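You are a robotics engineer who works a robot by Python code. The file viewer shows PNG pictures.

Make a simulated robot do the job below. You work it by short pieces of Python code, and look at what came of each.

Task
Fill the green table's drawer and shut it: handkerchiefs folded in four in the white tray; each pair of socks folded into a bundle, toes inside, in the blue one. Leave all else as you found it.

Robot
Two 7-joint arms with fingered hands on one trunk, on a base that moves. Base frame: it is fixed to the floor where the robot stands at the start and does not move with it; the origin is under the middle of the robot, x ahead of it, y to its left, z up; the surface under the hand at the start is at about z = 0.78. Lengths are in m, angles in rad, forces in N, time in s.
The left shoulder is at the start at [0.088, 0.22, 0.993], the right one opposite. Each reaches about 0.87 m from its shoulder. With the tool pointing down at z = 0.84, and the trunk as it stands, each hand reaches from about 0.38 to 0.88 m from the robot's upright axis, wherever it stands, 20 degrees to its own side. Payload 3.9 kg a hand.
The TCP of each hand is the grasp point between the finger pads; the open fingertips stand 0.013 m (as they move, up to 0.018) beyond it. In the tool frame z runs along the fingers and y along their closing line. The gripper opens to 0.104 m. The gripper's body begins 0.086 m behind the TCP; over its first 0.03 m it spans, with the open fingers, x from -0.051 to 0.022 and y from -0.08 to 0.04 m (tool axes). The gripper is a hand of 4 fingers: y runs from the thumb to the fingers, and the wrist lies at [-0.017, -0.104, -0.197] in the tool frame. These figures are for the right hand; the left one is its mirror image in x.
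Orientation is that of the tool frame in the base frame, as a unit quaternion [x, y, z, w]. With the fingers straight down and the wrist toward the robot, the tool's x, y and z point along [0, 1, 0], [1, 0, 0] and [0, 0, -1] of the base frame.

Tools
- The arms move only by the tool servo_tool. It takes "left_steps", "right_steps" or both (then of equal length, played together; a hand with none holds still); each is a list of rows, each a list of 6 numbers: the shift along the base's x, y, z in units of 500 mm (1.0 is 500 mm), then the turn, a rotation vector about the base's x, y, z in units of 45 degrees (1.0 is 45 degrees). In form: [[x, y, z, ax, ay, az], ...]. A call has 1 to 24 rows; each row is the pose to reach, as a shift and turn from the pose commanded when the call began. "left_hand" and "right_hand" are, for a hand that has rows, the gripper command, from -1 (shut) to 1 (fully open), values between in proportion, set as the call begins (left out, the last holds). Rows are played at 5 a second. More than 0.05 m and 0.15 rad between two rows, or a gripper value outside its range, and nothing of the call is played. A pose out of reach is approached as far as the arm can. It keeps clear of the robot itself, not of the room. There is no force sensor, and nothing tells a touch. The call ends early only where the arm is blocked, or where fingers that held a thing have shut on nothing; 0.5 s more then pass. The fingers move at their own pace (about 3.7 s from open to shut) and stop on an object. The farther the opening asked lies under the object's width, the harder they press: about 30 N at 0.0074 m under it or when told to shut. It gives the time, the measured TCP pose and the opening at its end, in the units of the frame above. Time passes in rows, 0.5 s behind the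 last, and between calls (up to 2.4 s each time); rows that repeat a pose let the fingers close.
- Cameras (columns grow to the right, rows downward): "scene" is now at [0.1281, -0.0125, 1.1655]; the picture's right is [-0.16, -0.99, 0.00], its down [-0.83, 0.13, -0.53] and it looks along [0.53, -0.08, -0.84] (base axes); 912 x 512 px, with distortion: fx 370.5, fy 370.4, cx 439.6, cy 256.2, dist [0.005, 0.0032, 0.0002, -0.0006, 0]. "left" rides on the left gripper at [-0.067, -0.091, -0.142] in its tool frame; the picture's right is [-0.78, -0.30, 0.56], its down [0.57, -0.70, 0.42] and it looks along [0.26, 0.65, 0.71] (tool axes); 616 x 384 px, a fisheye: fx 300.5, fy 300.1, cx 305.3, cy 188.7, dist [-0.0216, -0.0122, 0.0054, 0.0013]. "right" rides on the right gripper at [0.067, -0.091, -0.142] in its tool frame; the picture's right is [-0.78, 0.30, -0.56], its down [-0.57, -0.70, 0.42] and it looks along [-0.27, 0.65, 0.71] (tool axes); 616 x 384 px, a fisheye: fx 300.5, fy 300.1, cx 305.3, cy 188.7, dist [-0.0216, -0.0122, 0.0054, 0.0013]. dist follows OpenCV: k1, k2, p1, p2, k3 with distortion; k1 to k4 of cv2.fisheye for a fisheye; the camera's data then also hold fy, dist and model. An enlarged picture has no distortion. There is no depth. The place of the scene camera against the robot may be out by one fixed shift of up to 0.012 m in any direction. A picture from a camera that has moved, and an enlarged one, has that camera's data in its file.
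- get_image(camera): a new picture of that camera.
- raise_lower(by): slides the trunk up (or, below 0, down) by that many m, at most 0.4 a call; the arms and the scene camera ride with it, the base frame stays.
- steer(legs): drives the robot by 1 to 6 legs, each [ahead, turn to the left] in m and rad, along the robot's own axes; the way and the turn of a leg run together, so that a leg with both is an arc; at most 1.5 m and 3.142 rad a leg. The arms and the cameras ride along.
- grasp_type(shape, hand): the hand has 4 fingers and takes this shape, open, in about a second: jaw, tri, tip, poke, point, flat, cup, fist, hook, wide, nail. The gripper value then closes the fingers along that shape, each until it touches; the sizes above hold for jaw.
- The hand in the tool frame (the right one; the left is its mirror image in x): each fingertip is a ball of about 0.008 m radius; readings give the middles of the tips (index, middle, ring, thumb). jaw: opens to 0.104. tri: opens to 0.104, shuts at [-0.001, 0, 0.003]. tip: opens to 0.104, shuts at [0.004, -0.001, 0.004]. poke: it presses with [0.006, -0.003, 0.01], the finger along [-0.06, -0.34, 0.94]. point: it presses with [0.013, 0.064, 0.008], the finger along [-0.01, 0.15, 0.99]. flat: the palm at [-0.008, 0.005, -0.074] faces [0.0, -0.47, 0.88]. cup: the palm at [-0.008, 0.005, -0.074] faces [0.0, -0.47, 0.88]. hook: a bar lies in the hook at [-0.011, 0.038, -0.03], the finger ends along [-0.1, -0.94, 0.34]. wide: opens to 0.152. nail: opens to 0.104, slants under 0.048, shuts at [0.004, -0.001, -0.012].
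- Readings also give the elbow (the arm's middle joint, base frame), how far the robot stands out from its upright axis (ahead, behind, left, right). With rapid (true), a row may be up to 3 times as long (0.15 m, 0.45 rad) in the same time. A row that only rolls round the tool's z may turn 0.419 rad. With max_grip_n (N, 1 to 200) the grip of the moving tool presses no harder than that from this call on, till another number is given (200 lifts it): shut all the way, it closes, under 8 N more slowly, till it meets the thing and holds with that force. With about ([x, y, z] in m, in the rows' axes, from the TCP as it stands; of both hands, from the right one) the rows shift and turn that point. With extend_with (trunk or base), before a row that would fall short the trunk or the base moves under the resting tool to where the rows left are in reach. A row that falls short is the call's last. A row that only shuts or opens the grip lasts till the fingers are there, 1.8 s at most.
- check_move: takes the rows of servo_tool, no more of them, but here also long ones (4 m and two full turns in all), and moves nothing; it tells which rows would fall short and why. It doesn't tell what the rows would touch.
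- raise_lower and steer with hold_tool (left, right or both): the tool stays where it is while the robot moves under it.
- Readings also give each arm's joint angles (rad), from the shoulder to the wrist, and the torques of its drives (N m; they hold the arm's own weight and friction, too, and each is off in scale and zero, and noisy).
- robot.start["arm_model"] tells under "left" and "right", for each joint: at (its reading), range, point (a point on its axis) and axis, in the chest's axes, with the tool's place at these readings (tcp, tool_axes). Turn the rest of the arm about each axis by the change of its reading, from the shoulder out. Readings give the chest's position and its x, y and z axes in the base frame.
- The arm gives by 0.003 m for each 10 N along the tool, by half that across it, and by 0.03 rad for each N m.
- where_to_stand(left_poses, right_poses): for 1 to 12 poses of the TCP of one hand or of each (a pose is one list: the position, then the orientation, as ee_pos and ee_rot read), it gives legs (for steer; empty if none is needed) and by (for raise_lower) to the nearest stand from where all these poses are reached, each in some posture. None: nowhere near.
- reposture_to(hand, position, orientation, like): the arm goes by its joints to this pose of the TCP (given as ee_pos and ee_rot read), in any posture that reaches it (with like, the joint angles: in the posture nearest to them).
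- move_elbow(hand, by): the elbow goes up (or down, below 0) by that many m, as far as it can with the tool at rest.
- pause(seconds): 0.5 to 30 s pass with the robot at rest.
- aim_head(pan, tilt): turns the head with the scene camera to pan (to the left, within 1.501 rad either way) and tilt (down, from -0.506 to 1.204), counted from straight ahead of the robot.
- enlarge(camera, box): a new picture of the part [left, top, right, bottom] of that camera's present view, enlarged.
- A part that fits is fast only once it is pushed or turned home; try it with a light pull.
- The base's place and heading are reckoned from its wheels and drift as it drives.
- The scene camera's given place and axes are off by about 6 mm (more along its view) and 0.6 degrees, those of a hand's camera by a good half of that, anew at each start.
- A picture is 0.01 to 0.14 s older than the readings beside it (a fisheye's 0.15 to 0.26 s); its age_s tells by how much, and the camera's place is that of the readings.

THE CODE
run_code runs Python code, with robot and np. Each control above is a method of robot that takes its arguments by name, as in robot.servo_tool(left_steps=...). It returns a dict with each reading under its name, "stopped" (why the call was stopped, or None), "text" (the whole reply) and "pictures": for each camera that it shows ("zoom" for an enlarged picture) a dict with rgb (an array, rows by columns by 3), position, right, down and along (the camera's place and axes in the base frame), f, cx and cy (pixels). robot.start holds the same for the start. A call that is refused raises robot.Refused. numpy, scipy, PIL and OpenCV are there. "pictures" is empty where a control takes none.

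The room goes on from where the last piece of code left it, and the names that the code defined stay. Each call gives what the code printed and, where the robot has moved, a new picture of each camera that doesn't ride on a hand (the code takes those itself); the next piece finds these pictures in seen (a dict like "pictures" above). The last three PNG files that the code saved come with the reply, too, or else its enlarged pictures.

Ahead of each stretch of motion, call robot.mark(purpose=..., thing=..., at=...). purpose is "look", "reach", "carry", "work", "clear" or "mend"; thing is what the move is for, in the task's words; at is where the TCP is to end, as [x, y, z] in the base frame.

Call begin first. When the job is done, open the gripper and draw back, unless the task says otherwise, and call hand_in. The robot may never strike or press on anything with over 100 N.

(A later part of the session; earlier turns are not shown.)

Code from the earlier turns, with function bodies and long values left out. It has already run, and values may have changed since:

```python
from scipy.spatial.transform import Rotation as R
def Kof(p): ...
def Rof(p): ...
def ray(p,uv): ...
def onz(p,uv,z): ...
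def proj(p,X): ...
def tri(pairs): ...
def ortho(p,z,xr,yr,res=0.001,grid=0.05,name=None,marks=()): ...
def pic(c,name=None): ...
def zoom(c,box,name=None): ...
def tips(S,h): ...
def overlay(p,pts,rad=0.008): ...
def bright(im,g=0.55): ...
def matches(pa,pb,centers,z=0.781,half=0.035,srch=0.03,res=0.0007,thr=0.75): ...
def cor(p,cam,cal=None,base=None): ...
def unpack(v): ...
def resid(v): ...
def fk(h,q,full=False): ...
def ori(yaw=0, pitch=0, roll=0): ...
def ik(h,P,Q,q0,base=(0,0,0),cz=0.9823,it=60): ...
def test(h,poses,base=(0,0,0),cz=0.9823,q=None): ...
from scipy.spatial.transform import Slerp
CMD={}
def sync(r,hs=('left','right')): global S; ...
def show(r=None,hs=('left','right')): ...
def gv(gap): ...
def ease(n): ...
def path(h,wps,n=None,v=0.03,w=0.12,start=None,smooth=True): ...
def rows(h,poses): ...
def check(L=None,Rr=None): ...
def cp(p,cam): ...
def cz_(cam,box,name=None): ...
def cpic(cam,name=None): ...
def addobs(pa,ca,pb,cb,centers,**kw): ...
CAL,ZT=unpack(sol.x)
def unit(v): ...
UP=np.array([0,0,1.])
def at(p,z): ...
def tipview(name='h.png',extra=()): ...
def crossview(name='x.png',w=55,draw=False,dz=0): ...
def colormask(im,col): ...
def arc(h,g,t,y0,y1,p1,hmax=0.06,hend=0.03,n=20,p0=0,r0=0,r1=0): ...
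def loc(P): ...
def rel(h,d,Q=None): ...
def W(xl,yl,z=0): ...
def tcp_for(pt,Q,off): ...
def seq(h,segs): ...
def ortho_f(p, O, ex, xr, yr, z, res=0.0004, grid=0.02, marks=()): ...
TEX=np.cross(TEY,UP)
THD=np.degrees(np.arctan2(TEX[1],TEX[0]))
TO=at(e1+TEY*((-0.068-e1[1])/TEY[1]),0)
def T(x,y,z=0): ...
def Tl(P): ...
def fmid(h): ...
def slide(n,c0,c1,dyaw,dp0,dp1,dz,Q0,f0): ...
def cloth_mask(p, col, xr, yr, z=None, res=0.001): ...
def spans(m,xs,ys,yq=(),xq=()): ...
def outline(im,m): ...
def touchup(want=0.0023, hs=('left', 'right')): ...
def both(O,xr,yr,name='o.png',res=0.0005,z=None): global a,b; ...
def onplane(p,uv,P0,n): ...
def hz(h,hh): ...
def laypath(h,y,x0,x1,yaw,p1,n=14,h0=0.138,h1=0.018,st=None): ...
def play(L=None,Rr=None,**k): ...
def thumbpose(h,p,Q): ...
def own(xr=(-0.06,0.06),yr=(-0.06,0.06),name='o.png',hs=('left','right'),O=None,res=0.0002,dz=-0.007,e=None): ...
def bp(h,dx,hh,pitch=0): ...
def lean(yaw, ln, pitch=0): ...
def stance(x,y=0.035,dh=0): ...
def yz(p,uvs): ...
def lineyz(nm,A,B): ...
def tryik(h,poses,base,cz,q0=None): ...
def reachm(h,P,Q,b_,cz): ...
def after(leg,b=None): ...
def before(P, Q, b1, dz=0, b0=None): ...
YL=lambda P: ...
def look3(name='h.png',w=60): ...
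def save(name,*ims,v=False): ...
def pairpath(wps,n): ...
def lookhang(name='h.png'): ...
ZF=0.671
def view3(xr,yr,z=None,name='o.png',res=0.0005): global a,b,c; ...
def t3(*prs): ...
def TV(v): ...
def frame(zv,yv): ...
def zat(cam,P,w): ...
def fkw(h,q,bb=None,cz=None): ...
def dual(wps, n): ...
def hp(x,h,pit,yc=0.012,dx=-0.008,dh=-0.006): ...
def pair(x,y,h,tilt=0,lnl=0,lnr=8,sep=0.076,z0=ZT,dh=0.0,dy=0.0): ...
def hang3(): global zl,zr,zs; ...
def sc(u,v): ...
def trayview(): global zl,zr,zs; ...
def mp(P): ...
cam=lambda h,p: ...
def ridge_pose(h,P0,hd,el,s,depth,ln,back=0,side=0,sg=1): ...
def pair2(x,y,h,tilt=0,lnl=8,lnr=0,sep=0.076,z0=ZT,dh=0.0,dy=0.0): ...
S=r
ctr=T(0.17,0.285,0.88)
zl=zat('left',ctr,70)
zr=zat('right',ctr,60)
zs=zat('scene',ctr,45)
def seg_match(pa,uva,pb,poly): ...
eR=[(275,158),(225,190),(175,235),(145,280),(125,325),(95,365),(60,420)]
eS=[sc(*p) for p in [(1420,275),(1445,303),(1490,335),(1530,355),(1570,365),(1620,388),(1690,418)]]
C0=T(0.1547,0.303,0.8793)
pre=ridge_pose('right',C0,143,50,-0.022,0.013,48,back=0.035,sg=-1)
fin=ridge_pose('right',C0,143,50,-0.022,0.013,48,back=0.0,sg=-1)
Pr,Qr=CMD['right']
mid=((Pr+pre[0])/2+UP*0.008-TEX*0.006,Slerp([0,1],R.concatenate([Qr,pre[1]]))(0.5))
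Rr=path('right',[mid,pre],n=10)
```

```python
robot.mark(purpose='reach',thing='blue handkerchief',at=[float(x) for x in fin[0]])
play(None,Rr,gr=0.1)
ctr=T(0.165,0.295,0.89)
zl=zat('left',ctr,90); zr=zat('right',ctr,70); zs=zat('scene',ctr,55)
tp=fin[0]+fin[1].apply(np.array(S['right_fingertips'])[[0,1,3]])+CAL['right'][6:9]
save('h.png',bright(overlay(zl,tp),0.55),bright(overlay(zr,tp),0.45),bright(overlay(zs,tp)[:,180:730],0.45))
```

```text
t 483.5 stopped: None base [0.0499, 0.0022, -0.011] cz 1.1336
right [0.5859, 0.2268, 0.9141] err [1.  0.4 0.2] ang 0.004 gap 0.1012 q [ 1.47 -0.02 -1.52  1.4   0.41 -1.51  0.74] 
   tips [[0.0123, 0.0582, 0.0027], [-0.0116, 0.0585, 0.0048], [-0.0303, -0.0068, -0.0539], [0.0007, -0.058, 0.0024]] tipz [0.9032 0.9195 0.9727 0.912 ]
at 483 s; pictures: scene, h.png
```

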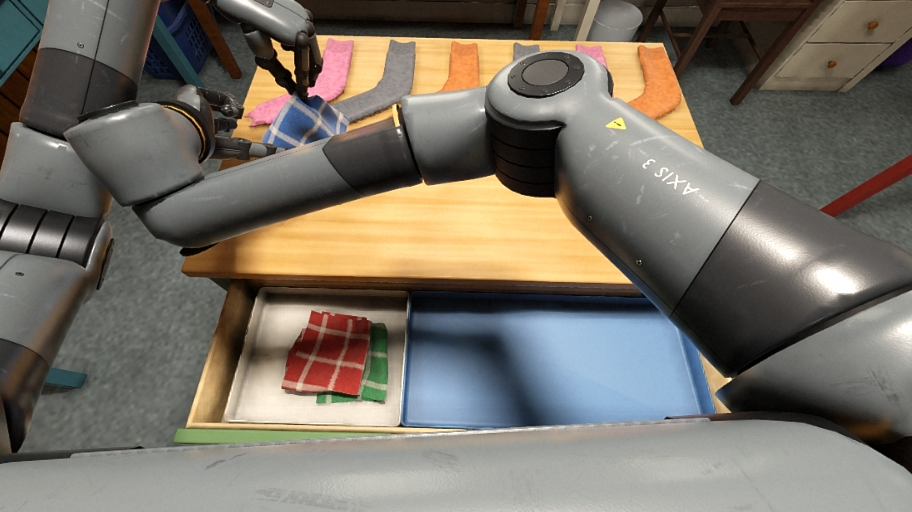

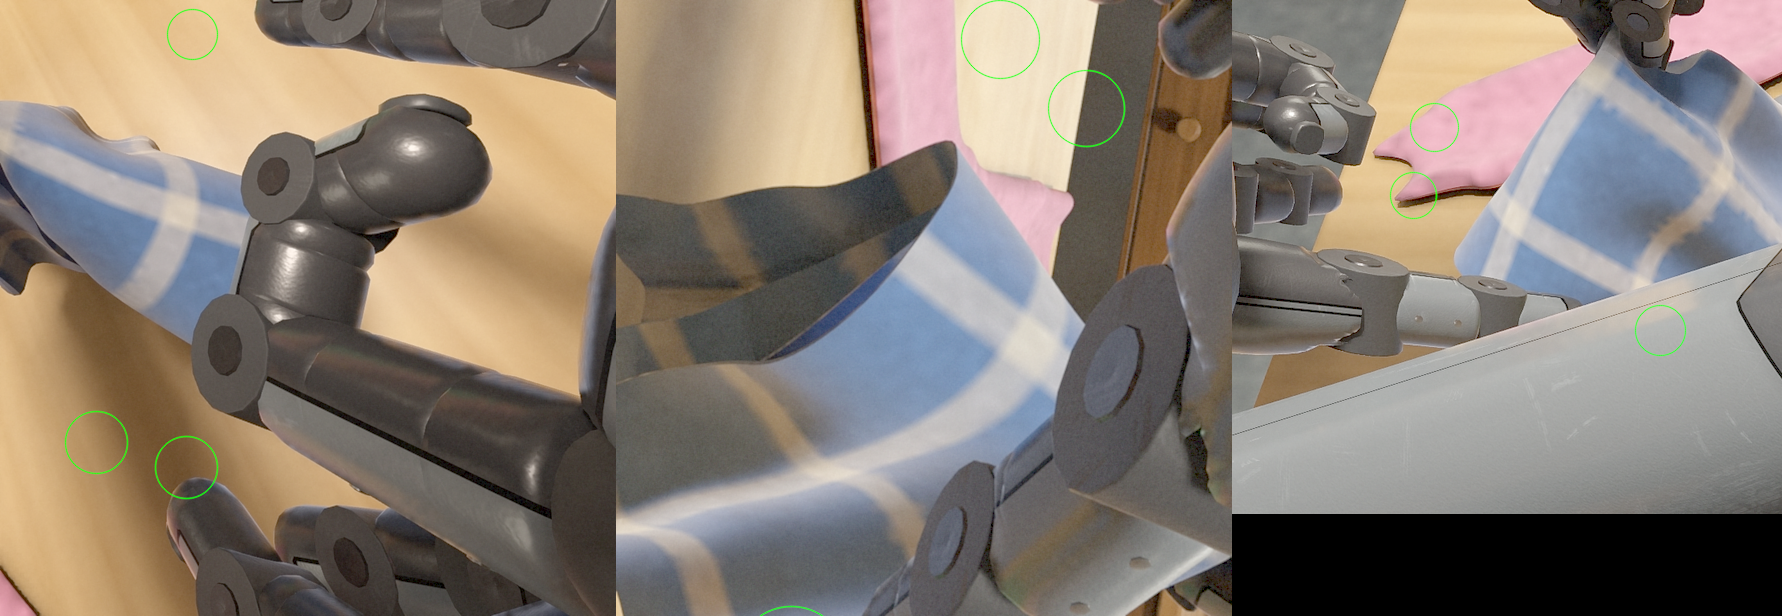

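```python
for p in [(0.1547,0.303,0.8793),(0.181,0.322,0.885),(0.183,0.321,0.87),(0.185,0.32,0.855),(0.161,0.312,0.884),(0.161,0.31,0.869),(0.17,0.318,0.884),(0.171,0.317,0.869),(0.1467,0.2886,0.8817),(0.1485,0.2827,0.87),(0.153,0.2785,0.8606),(0.1657,0.2805,0.8434),(0.1688,0.2907,0.9016)]:
    print(p,proj(zr,T(*p))[0].round()+[616,0],proj(zs,T(*p))[0].round()+[1232-180,0])
print(t3((zr,(1030-616,343)),(zs,sc(1513,215))))
print(t3((zr,(835-616,470)),(zs,sc(1645,281))))
zr2=zat('right',T(0.18,0.28,0.86),110)
save('h.png',bright(zr2['rgb'],0.4))
```

```text
(0.1547, 0.303, 0.8793) [865. 228.] [1493.  305.]
(0.181, 0.322, 0.885) [975. 128.] [1446.  230.]
(0.183, 0.321, 0.87) [904. 121.] [1469.  259.]
(0.185, 0.32, 0.855) [836. 114.] [1492.  287.]
(0.161, 0.312, 0.884) [917. 179.] [1463.  279.]
(0.161, 0.31, 0.869) [834. 175.] [1488.  312.]
(0.17, 0.318, 0.884) [944. 145.] [1451.  258.]
(0.171, 0.317, 0.869) [867. 137.] [1474.  289.]
(0.1467, 0.2886, 0.8817) [840. 325.] [1529.  320.]
(0.1485, 0.2827, 0.87) [771. 346.] [1562.  341.]
(0.153, 0.2785, 0.8606) [730. 356.] [1588.  351.]
(0.1657, 0.2805, 0.8434) [687. 315.] [1607.  356.]
(0.1688, 0.2907, 0.9016) [1009.  325.] [1513.  222.]
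(array([0.1672, 0.2888, 0.9062]), ([9.468089548702251e-05, 9.468089548703917e-05],))
(array([0.1722, 0.2591, 0.8736]), ([0.00038966400886490996, 0.0003896640088648332],))
at 483 s; pictures: h.png
```

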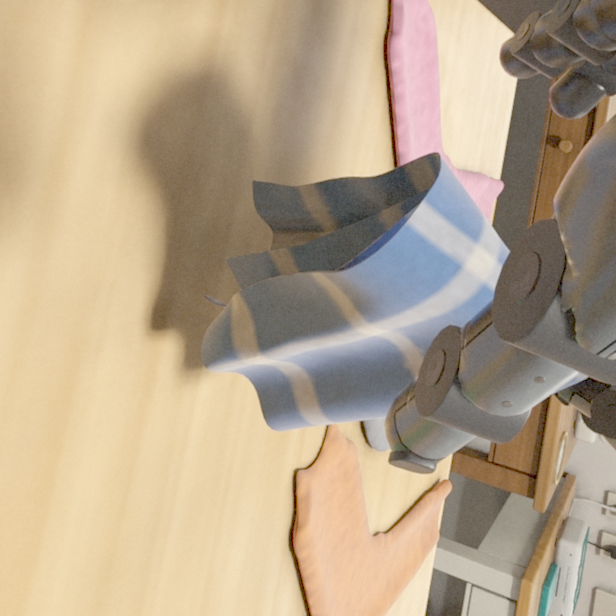

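```python
C0=T(0.154,0.301,0.884)
fin=ridge_pose('right',C0,143,50,-0.021,0.015,48,back=0.0,side=-0.003,sg=-1)
robot.mark(purpose='reach',thing='blue handkerchief',at=[float(x) for x in fin[0]])
Rr=path('right',[fin],n=6)
play(None,Rr,gr=0.056,quiet=True)
ctr=T(0.165,0.295,0.89)
z1=zat('right',ctr,80)
play(None,[fin],gr=0.0)
z2=zat('right',ctr,100); zs=zat('scene',ctr,55)
save('h.png',bright(z1['rgb'],0.45),bright(z2['rgb'],0.45),bright(zs['rgb'][:,180:730],0.45))
```

```text
t 489.1 stopped: None base [0.0499, 0.0022, -0.011] cz 1.1335
right [0.6065, 0.2092, 0.893] err [ 0.3  0.3 -0.1] ang 0.005 gap 0.0 q [ 1.43  0.02 -1.55  1.39  0.38 -1.45  0.74] 
   tips [[0.0066, 0.0034, 0.0047], [-0.0104, 0.0042, 0.0044], [-0.0297, -0.0072, -0.0596], [-0.0003, -0.0124, 0.0038]] tipz [0.885  0.8977 0.9551 0.8907]
at 489 s; pictures: scene, h.png
```

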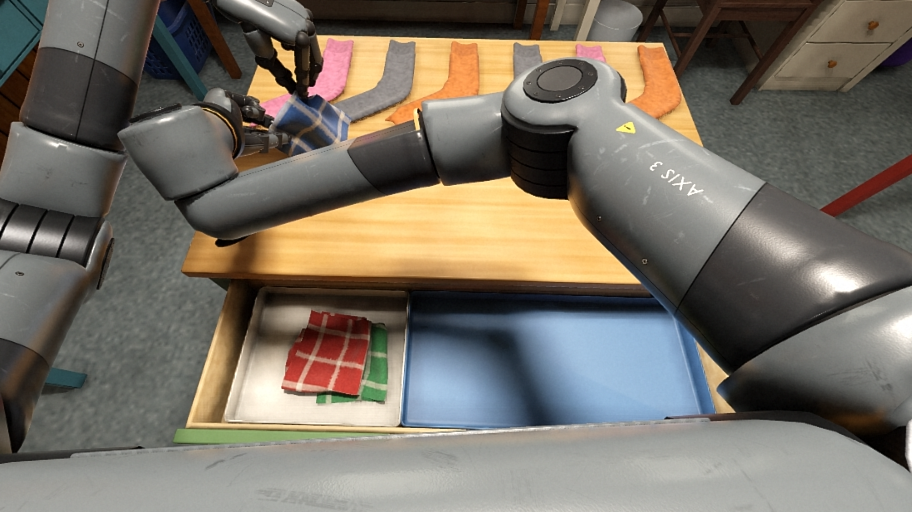

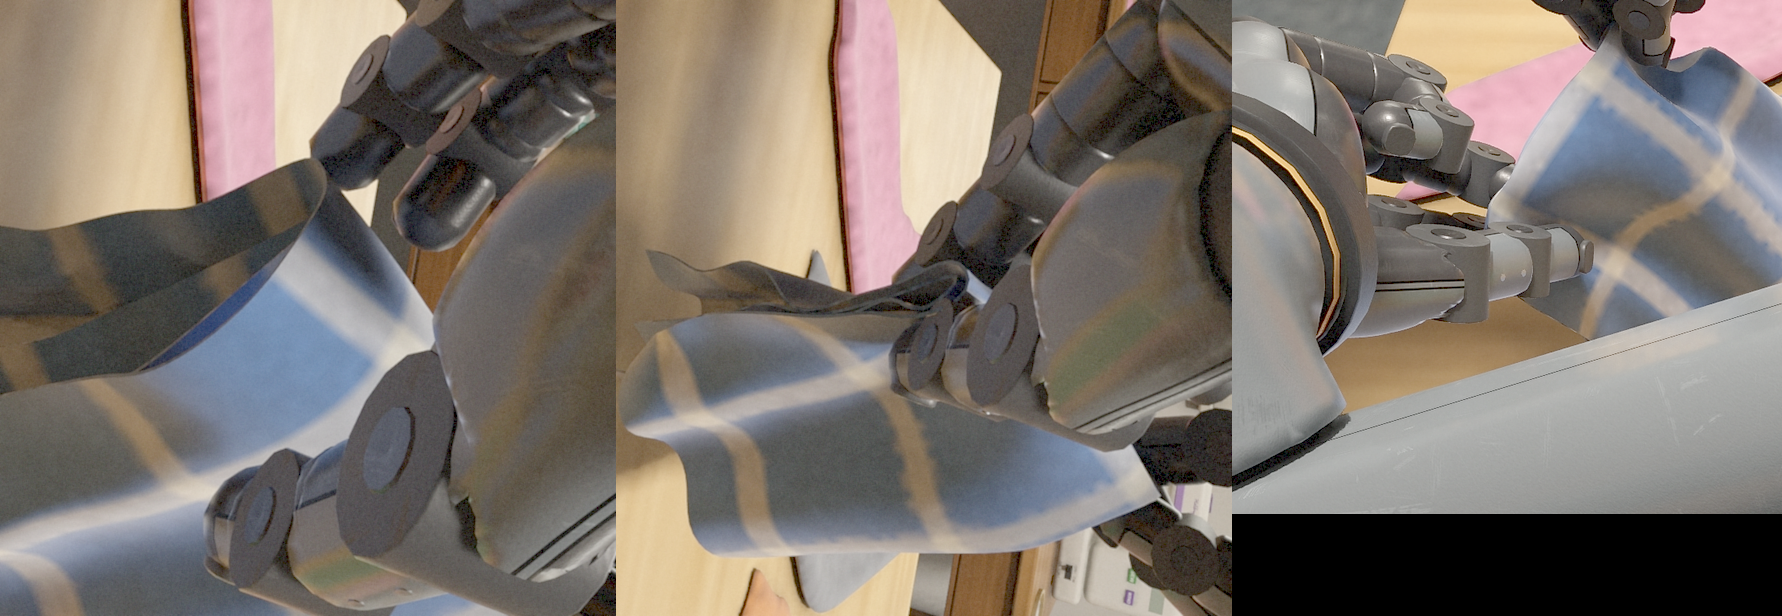

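```python
leg=[-0.082,np.radians(-3.9)]
b1=after(leg); print(Tl(np.r_[b1[:2],0]),np.degrees(b1[2])-THD)
tgt=pair(-0.063,0.165,0.155,tilt=0,lnl=0,lnr=8,sep=0.078)
pb=[before(P,Q,b1) for P,Q in tgt]
print([ (Tl(P),P[2]) for P,Q in pb])
w1=pair(0.17,0.235,0.158,lnl=0,lnr=8,sep=0.078)
L,Rr=dual([w1,tuple(pb)],22)
print(np.round([np.linalg.norm(a[0]-b[0]) for a,b in zip(L,Rr)],3))
check(L,Rr)
```

```text
[-0.4461  0.0388] -0.00698558996161136
[(array([0.0079, 0.1902]), np.float64(0.9330920275444874)), (array([-0.0699,  0.1878]), np.float64(0.9380920275444874))]
[0.076 0.076 0.076 0.077 0.077 0.077 0.077 0.077 0.078 0.078 0.078 0.078 0.078 0.078 0.078 0.078 0.078 0.078 0.078 0.078 0.078 0.078]
every row is in reach
left fingertips at the last pose, as now bent (base frame): [[0.426, 0.119, 0.929], [0.444, 0.121, 0.929], [0.463, 0.126, 0.997], [0.434, 0.133, 0.929]]
right fingertips at the last pose, as now bent (base frame): [[0.349, 0.128, 0.933], [0.367, 0.129, 0.936], [0.376, 0.118, 1.002], [0.355, 0.113, 0.934]]
at 489 s; pictures: scene
```

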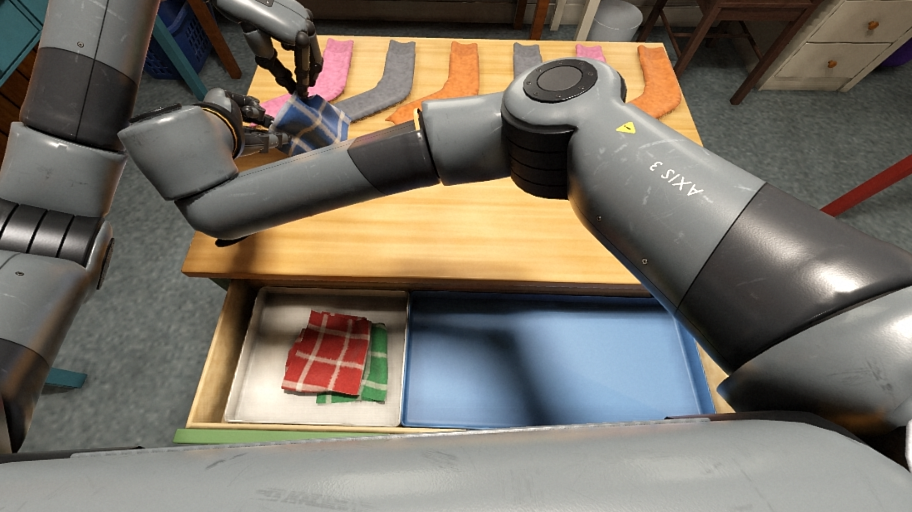

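```python
robot.mark(purpose='carry',thing='blue handkerchief',at=[float(x) for x in pb[0][0]])
play(L,Rr)
hang3(); lookhang('h2.png')
```

```text
t 494.1 stopped: None base [0.0499, 0.0022, -0.011] cz 1.1335
left [0.433, 0.1211, 0.9332] err [0.5 0.1 0.1] ang 0.006 gap 0.0 q [ 0.27  0.83 -0.15  2.47  1.53 -1.63 -0.44] 
   tips [[-0.0071, 0.0032, 0.0043], [0.0111, 0.0003, 0.0038], [0.0303, -0.0068, -0.0646], [0.0009, -0.0113, 0.0037]] tipz [0.9289 0.9294 0.9977 0.9295]
right [0.3552, 0.1251, 0.9383] err [0.4 0.4 0.2] ang 0.004 gap 0.0 q [ 1.14  0.65 -1.21  2.47  0.95 -1.19  0.41] 
   tips [[0.0066, 0.0034, 0.0047], [-0.0104, 0.0042, 0.0044], [-0.03, -0.0053, -0.0633], [-0.0007, -0.0131, 0.0038]] tipz [0.9328 0.9354 1.0051 0.9346]
at 494 s; pictures: scene, h.png, h2.png
```

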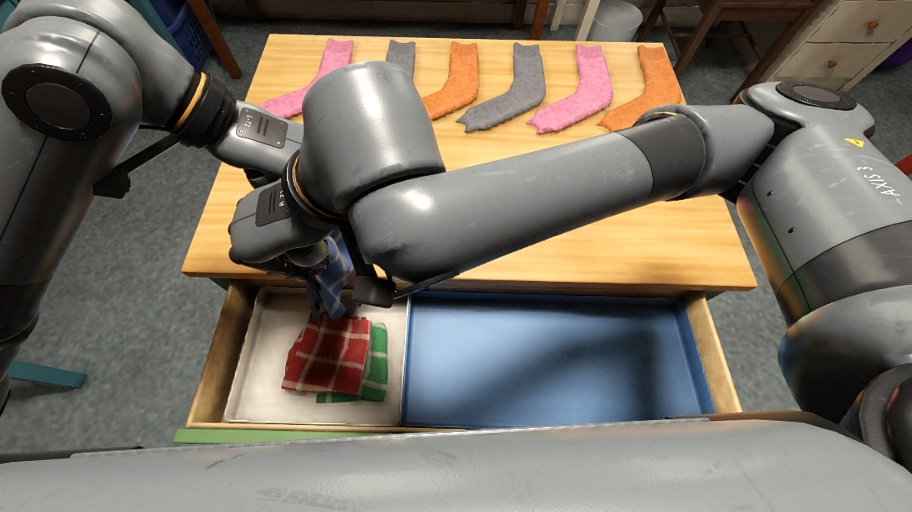

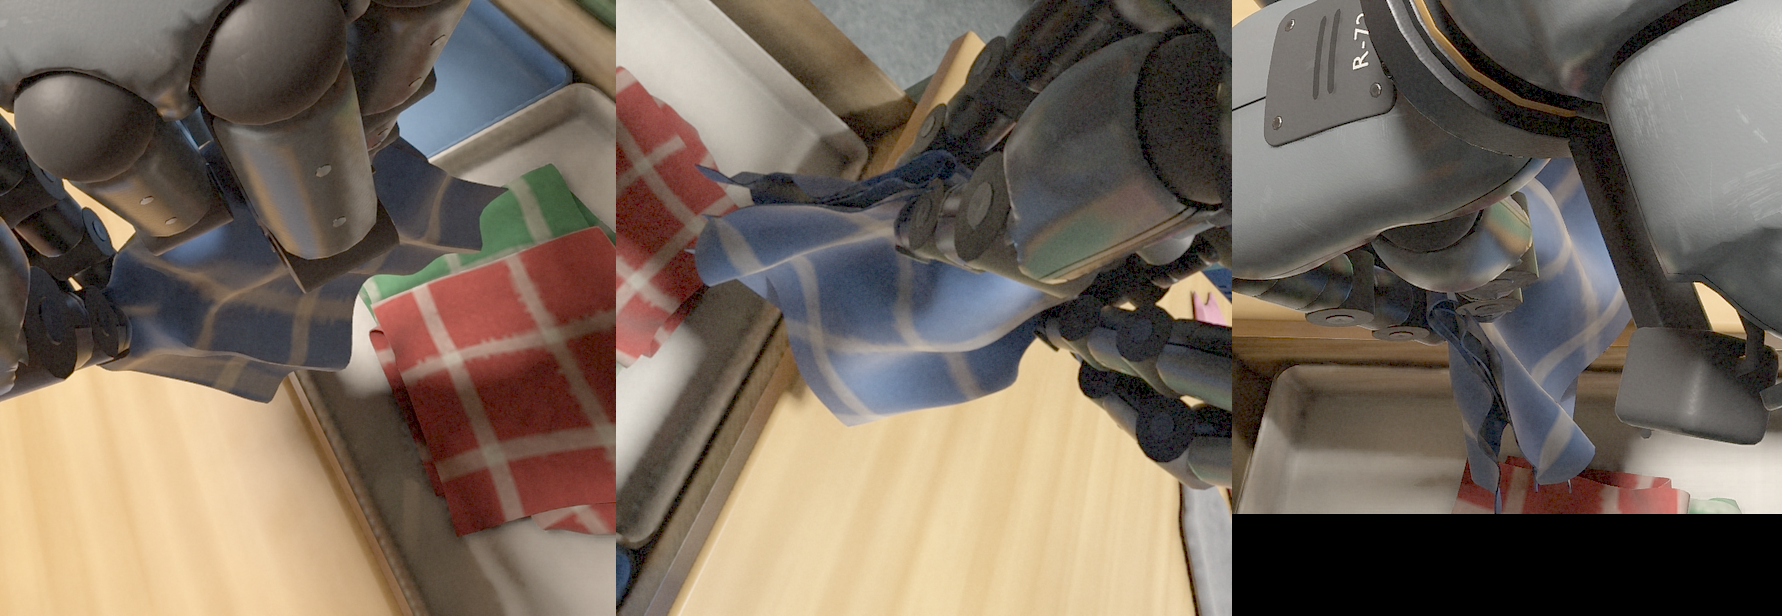

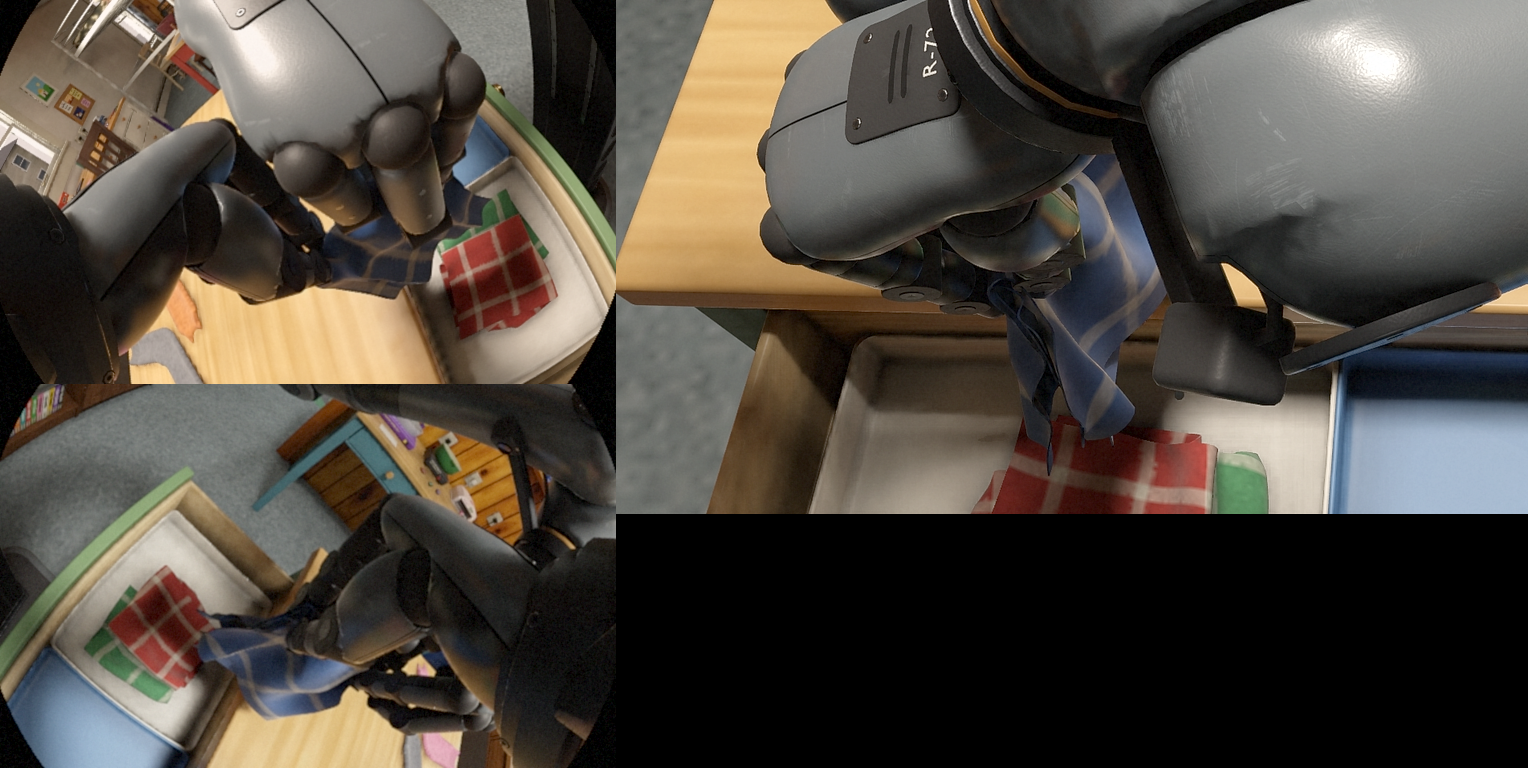

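```python
robot.mark(purpose='carry',thing='blue handkerchief',at=[float(x) for x in tgt[0][0]])
r=robot.steer(legs=[[float(leg[0]),float(leg[1])]]); sync(r); show()
print(Tl(S['left_ee_pos']),Tl(S['right_ee_pos']),Tl(np.r_[S['robot x, y, heading'][:2],0]))
hang3(); trayview_o=None
save('o.png',*[ortho_f(q,TO,TEX,(-0.22,0.0),(-0.37,-0.10),ZF+0.008,res=0.0005,grid=0.02) for q in (cpic('left'),cpic('right'),cpic('scene'))])
```

```text
t 496.1 stopped: None base [-0.0306, 0.0073, -0.077] cz 1.1334
left [0.3607, 0.0984, 0.9325] err [0. 0. 0.] ang 0.000 gap 0.0 q [ 0.27  0.83 -0.16  2.47  1.53 -1.63 -0.44] 
   tips [[-0.0071, 0.0032, 0.0043], [0.0111, 0.0003, 0.0038], [0.0303, -0.0068, -0.0646], [0.0009, -0.0113, 0.0037]] tipz [0.9282 0.9287 0.9971 0.9288]
right [0.2837, 0.1072, 0.9375] err [0. 0. 0.] ang 0.000 gap 0.0 q [ 1.14  0.65 -1.21  2.47  0.96 -1.19  0.41] 
   tips [[0.0066, 0.0034, 0.0047], [-0.0104, 0.0042, 0.0044], [-0.03, -0.0053, -0.0633], [-0.0007, -0.0131, 0.0038]] tipz [0.932  0.9345 1.0042 0.9338]
[-0.0619  0.162 ] [-0.1393  0.1647] [-0.4448  0.0403]
at 496 s; pictures: scene, h.png, o.png
```

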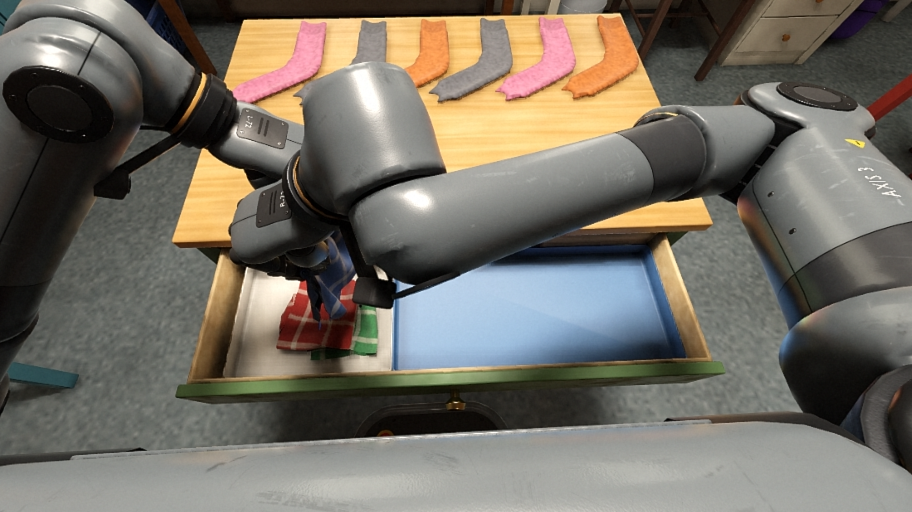

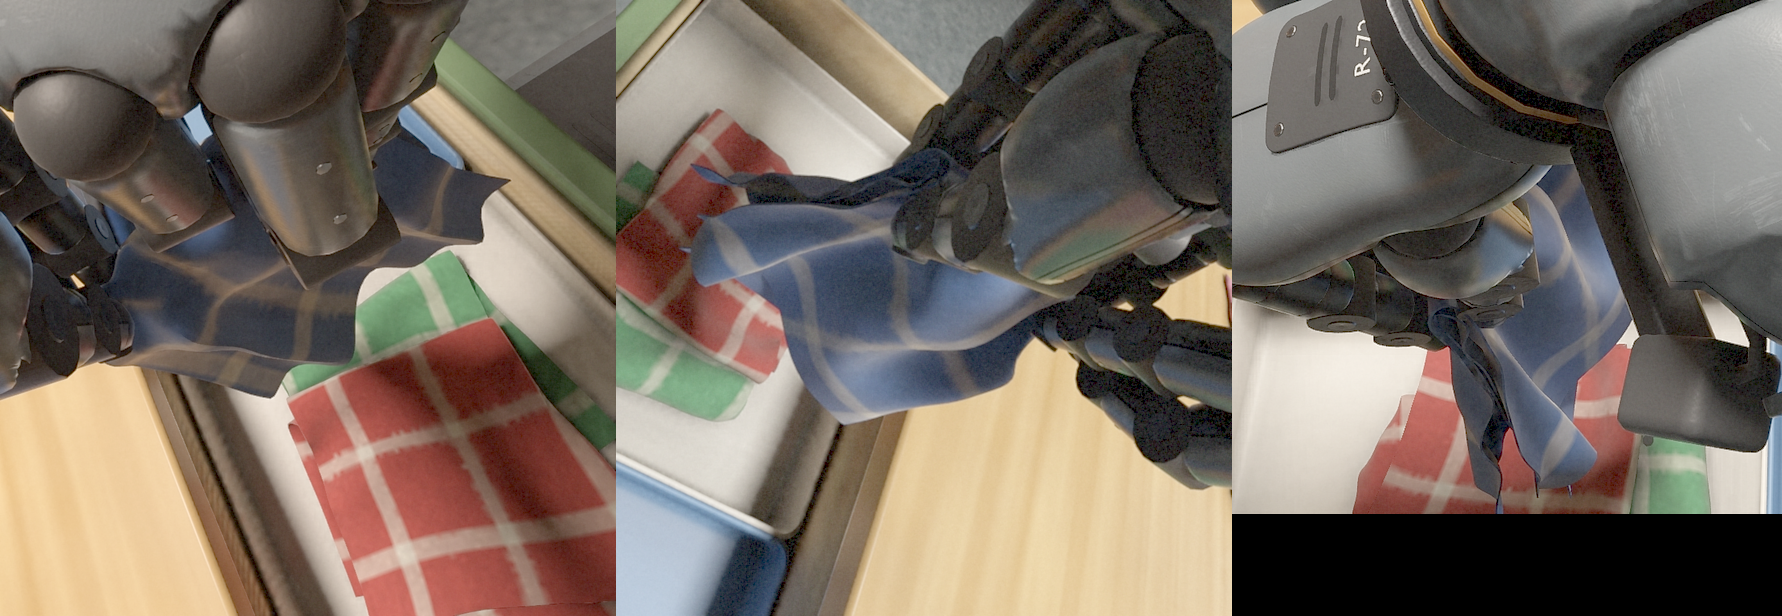

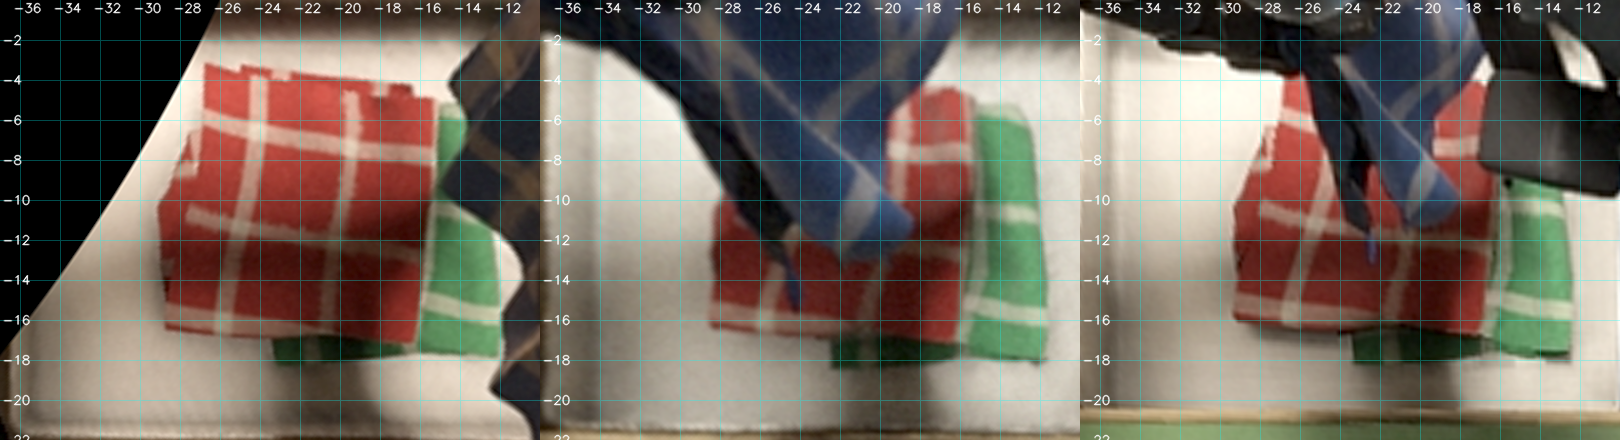

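```python
print('L outer near',t3((zl,(510,180)),(zr,(76,165))),t3((zr,(76,165)),(zs,sc(1500,513))))
print('inner near',t3((zr,(80,214)),(zs,sc(1537,496))),t3((zr,(64,250)),(zs,sc(1572,495))))
print('R outer flute',t3((zr,(87,286)),(zs,sc(1597,455))))
for nm,p,uv in (('L far',zl,(275,398)),('L mid',zl,(355,360)),('R far',zr,(227,424))):
    d=ray(p,uv)[0]; o=np.array(p['position'])
    print(nm,[np.r_[Tl(onz(p,uv,z)),z].round(3).tolist() for z in (0.815,0.825,0.835,0.845)])
ZS=ZF+0.008
wps=[pair(-0.068,0.158,0.135,tilt=-4,z0=ZS,sep=0.079),
     pair(-0.068,0.172,0.113,tilt=-10,z0=ZS,sep=0.079),
     pair(-0.068,0.205,0.090,tilt=-16,z0=ZS,sep=0.079),
     pair(-0.068,0.245,0.058,tilt=-18,z0=ZS,sep=0.079)]
L,Rr=dual(wps,20); check(L,Rr)
```

```text
L outer near (array([-0.1858,  0.1673,  0.8485]), ([0.0006545783926459751, 0.0006545783926459483],)) (array([-0.1852,  0.1631,  0.8647]), ([0.00400820936592754, 0.004008209365927557],))
inner near (array([-0.1686,  0.1614,  0.8322]), ([0.002817042135151266, 0.002817042135151212],)) (array([-0.1618,  0.1541,  0.8113]), ([0.0027441158248638392, 0.002744115824863892],))
R outer flute (array([-0.1464,  0.1464,  0.8113]), ([0.0022268815683812787, 0.002226881568381291],))
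L far [[-0.073, 0.184, 0.815], [-0.075, 0.187, 0.825], [-0.077, 0.19, 0.835], [-0.079, 0.192, 0.845]]
L mid [[-0.108, 0.186, 0.815], [-0.109, 0.188, 0.825], [-0.11, 0.191, 0.835], [-0.11, 0.193, 0.845]]
R far [[-0.066, 0.126, 0.815], [-0.073, 0.124, 0.825], [-0.079, 0.121, 0.835], [-0.085, 0.119, 0.845]]
every row is in reach
left fingertips at the last pose, as now bent (base frame): [[0.351, 0.175, 0.735], [0.369, 0.177, 0.734], [0.39, 0.201, 0.797], [0.36, 0.189, 0.73]]
right fingertips at the last pose, as now bent (base frame): [[0.273, 0.19, 0.738], [0.291, 0.19, 0.74], [0.302, 0.202, 0.809], [0.28, 0.175, 0.743]]
at 496 s; pictures: scene
```

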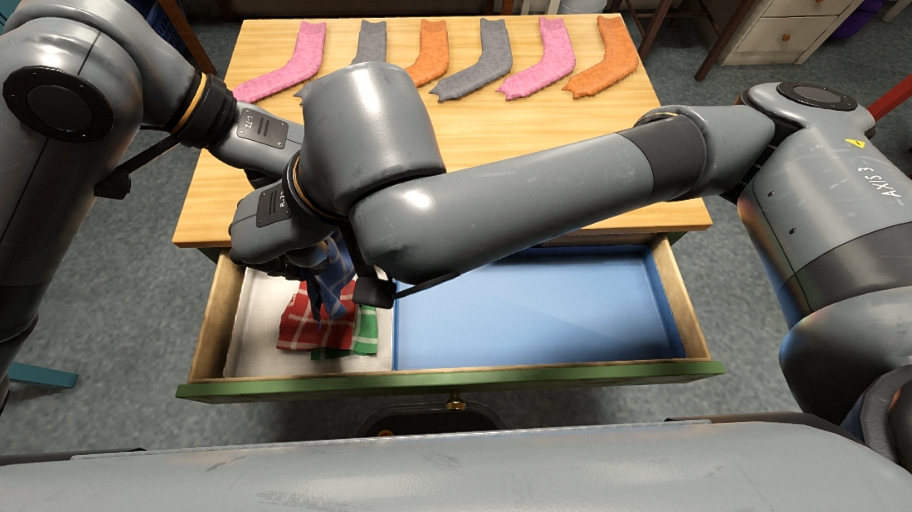

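```python
kw=dict(z0=ZS,sep=0.079,lnl=4,lnr=12)
wps=[pair(-0.060,0.142,0.14,tilt=-4,**kw),
     pair(-0.060,0.156,0.115,tilt=-10,**kw),
     pair(-0.060,0.190,0.092,tilt=-16,**kw),
     pair(-0.060,0.222,0.068,tilt=-18,**kw)]
L,Rr=dual(wps,18)
robot.mark(purpose='carry',thing='blue handkerchief',at=[float(x) for x in wps[-1][0][0]])
play(L,Rr)
hang3()
```

```text
t 500.4 stopped: None base [-0.0306, 0.0073, -0.078] cz 1.1336
left [0.3643, 0.1547, 0.748] err [-1.  -0.3  0.5] ang 0.003 gap 0.0 q [-0.2   0.78 -0.13  2.14  1.6  -1.27 -1.24] 
   tips [[-0.0071, 0.0032, 0.0043], [0.0111, 0.0003, 0.0038], [0.0303, -0.0068, -0.0646], [0.0009, -0.0113, 0.0037]] tipz [0.7444 0.7452 0.8093 0.7411]
right [0.287, 0.1632, 0.753] err [ 0.  -0.8  0.5] ang 0.006 gap 0.0 q [ 1.07  0.19 -1.59  1.92  0.68 -1.26  0.37] 
   tips [[0.0066, 0.0034, 0.0047], [-0.0104, 0.0042, 0.0044], [-0.03, -0.0053, -0.0633], [-0.0007, -0.0131, 0.0038]] tipz [0.7463 0.7497 0.8195 0.7537]
at 501 s; pictures: scene, h.png
```

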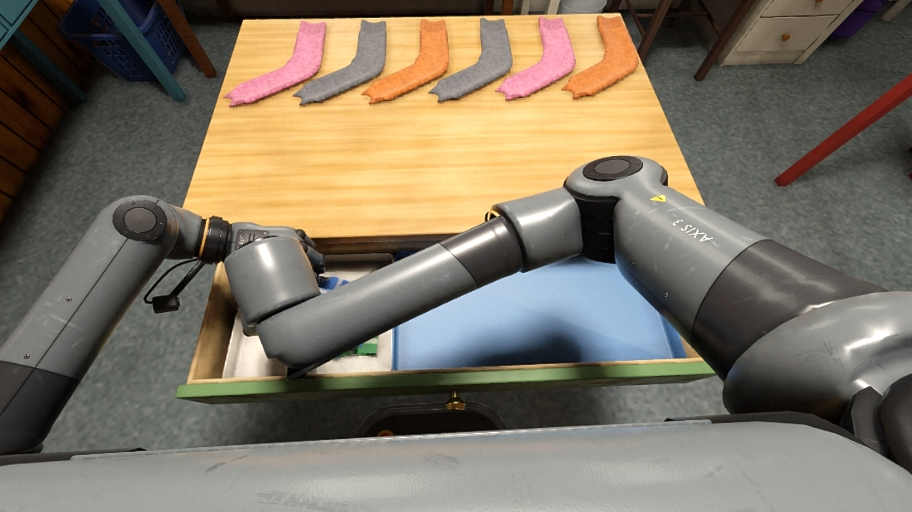

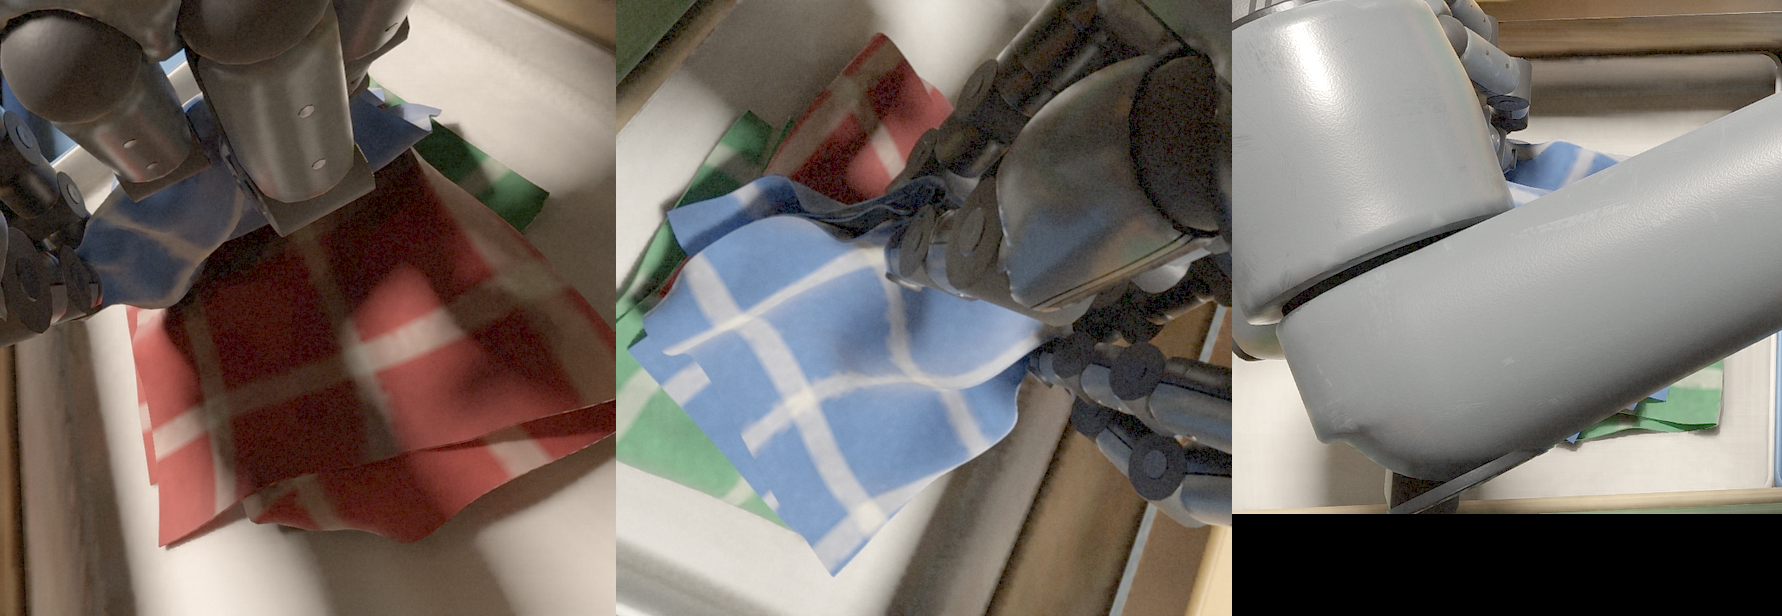

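```python
wps=[pair(-0.060,0.248,0.046,tilt=-18,**kw),
     pair(-0.060,0.264,0.029,tilt=-17,**kw)]
L,Rr=dual(wps,7)
robot.mark(purpose='carry',thing='blue handkerchief',at=[float(x) for x in wps[-1][0][0]])
play(L,Rr)
hang3()
save('o.png',*[ortho_f(q,TO,TEX,(-0.22,0.0),(-0.37,-0.10),ZF+0.012,res=0.0005,grid=0.02) for q in (cpic('left'),cpic('right'))])
```

```text
t 502.4 stopped: None base [-0.0306, 0.0073, -0.078] cz 1.1336
left [0.3675, 0.1966, 0.7088] err [-1.1 -0.3  0.3] ang 0.004 gap 0.0 q [-0.21  0.78 -0.1   1.99  1.64 -1.3  -1.41] 
   tips [[-0.0071, 0.0032, 0.0043], [0.0111, 0.0003, 0.0038], [0.0303, -0.0068, -0.0646], [0.0009, -0.0113, 0.0037]] tipz [0.7052 0.706  0.7704 0.702 ]
right [0.2898, 0.2054, 0.7135] err [-0.5 -0.5  0. ] ang 0.003 gap 0.0 q [ 1.04  0.04 -1.64  1.7   0.65 -1.17  0.36] 
   tips [[0.0066, 0.0034, 0.0047], [-0.0104, 0.0042, 0.0044], [-0.03, -0.0053, -0.0633], [-0.0007, -0.0131, 0.0038]] tipz [0.7068 0.7102 0.7802 0.7139]
at 503 s; pictures: scene, h.png, o.png
```

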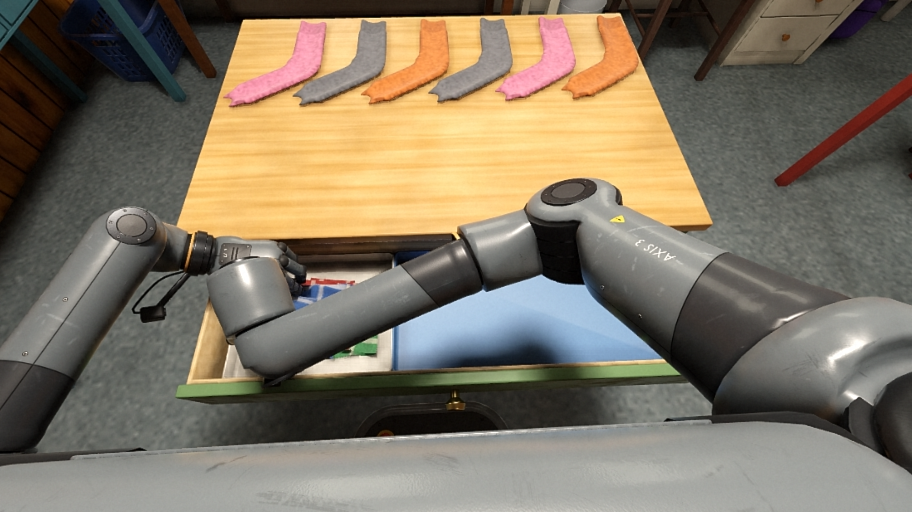

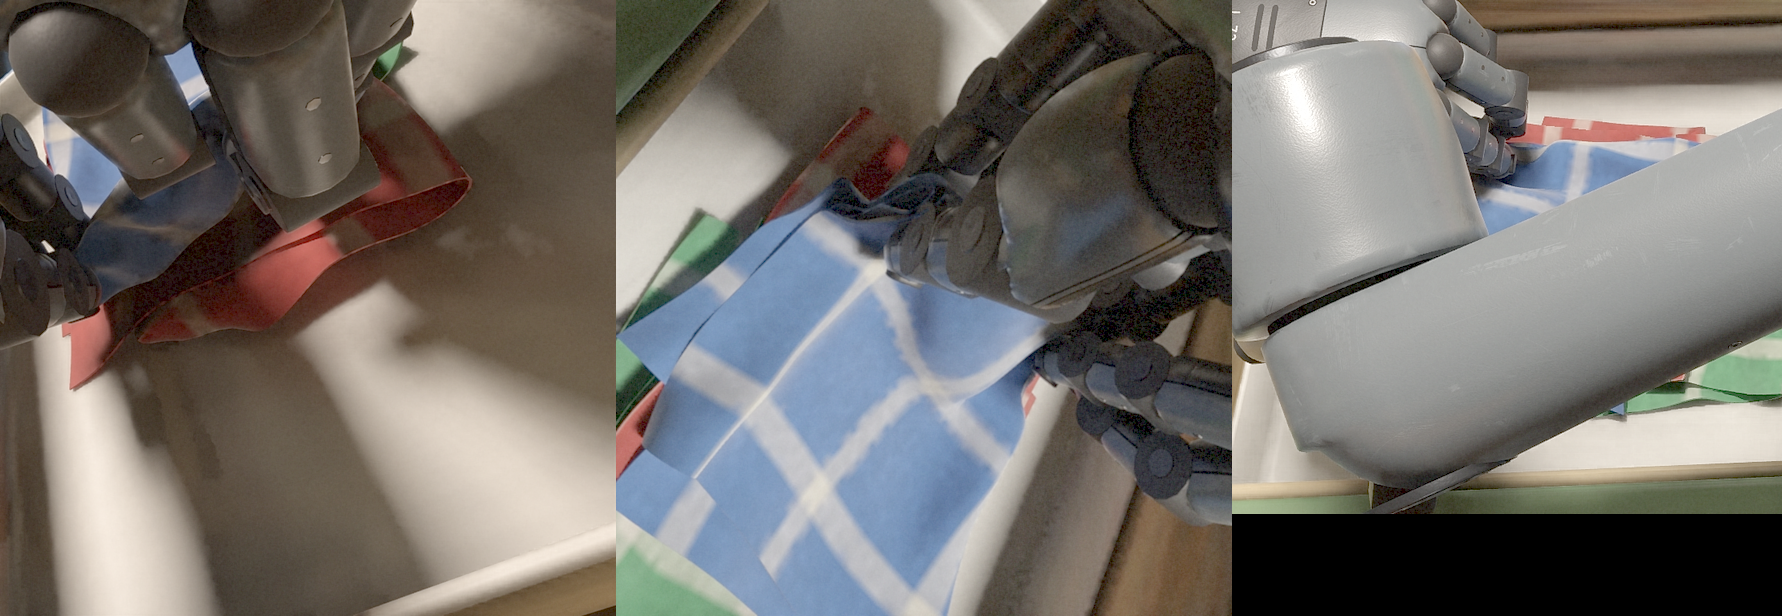

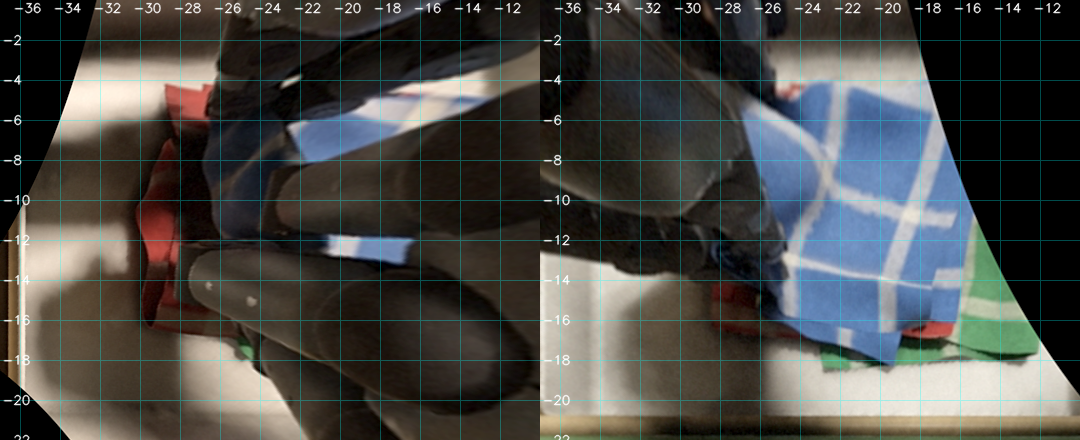

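```python
w=pair(-0.060,0.278,0.031,tilt=-16,**kw)
robot.mark(purpose='clear',thing='blue handkerchief',at=[float(x) for x in w[0][0]])
L,Rr=dual([w],5)
play(L,Rr,gl=0.022,gr=0.022,quiet=True)
w1=pair(-0.060,0.286,0.06,tilt=-12,**kw)
w2=((T(-0.03,0.30,0.86),lean(THD-75,0)),(T(-0.13,0.13,0.86),lean(THD+75,6)))
L,Rr=dual([w1,pair(-0.06,0.28,0.11,tilt=-5,z0=ZS,sep=0.083,lnl=3,lnr=11)],8)
play(L,Rr)
trayview()
```

```text
t 506.7 stopped: None base [-0.0306, 0.0073, -0.078] cz 1.134
left [0.369, 0.2121, 0.7897] err [-0.9 -0.7  0.2] ang 0.006 gap 0.0221 q [-0.2   0.94 -0.02  2.24  1.56 -1.36 -1.1 ] 
   tips [[-0.0076, 0.0188, 0.0041], [0.0113, 0.019, 0.0041], [0.0288, -0.0068, -0.0543], [-0.0003, -0.0201, 0.0028]] tipz [0.7869 0.788  0.8447 0.7851]
right [0.2868, 0.2228, 0.7952] err [-0.8  0.6  0.7] ang 0.005 gap 0.0221 q [ 1.04  0.15 -1.51  1.92  0.6  -1.13  0.4 ] 
   tips [[0.0073, 0.0192, 0.0038], [-0.0109, 0.0193, 0.0035], [-0.0302, -0.0069, -0.0539], [0.0004, -0.0198, 0.0029]] tipz [0.7884 0.7922 0.8543 0.794 ]
at 507 s; pictures: scene, h.png, o.png
```

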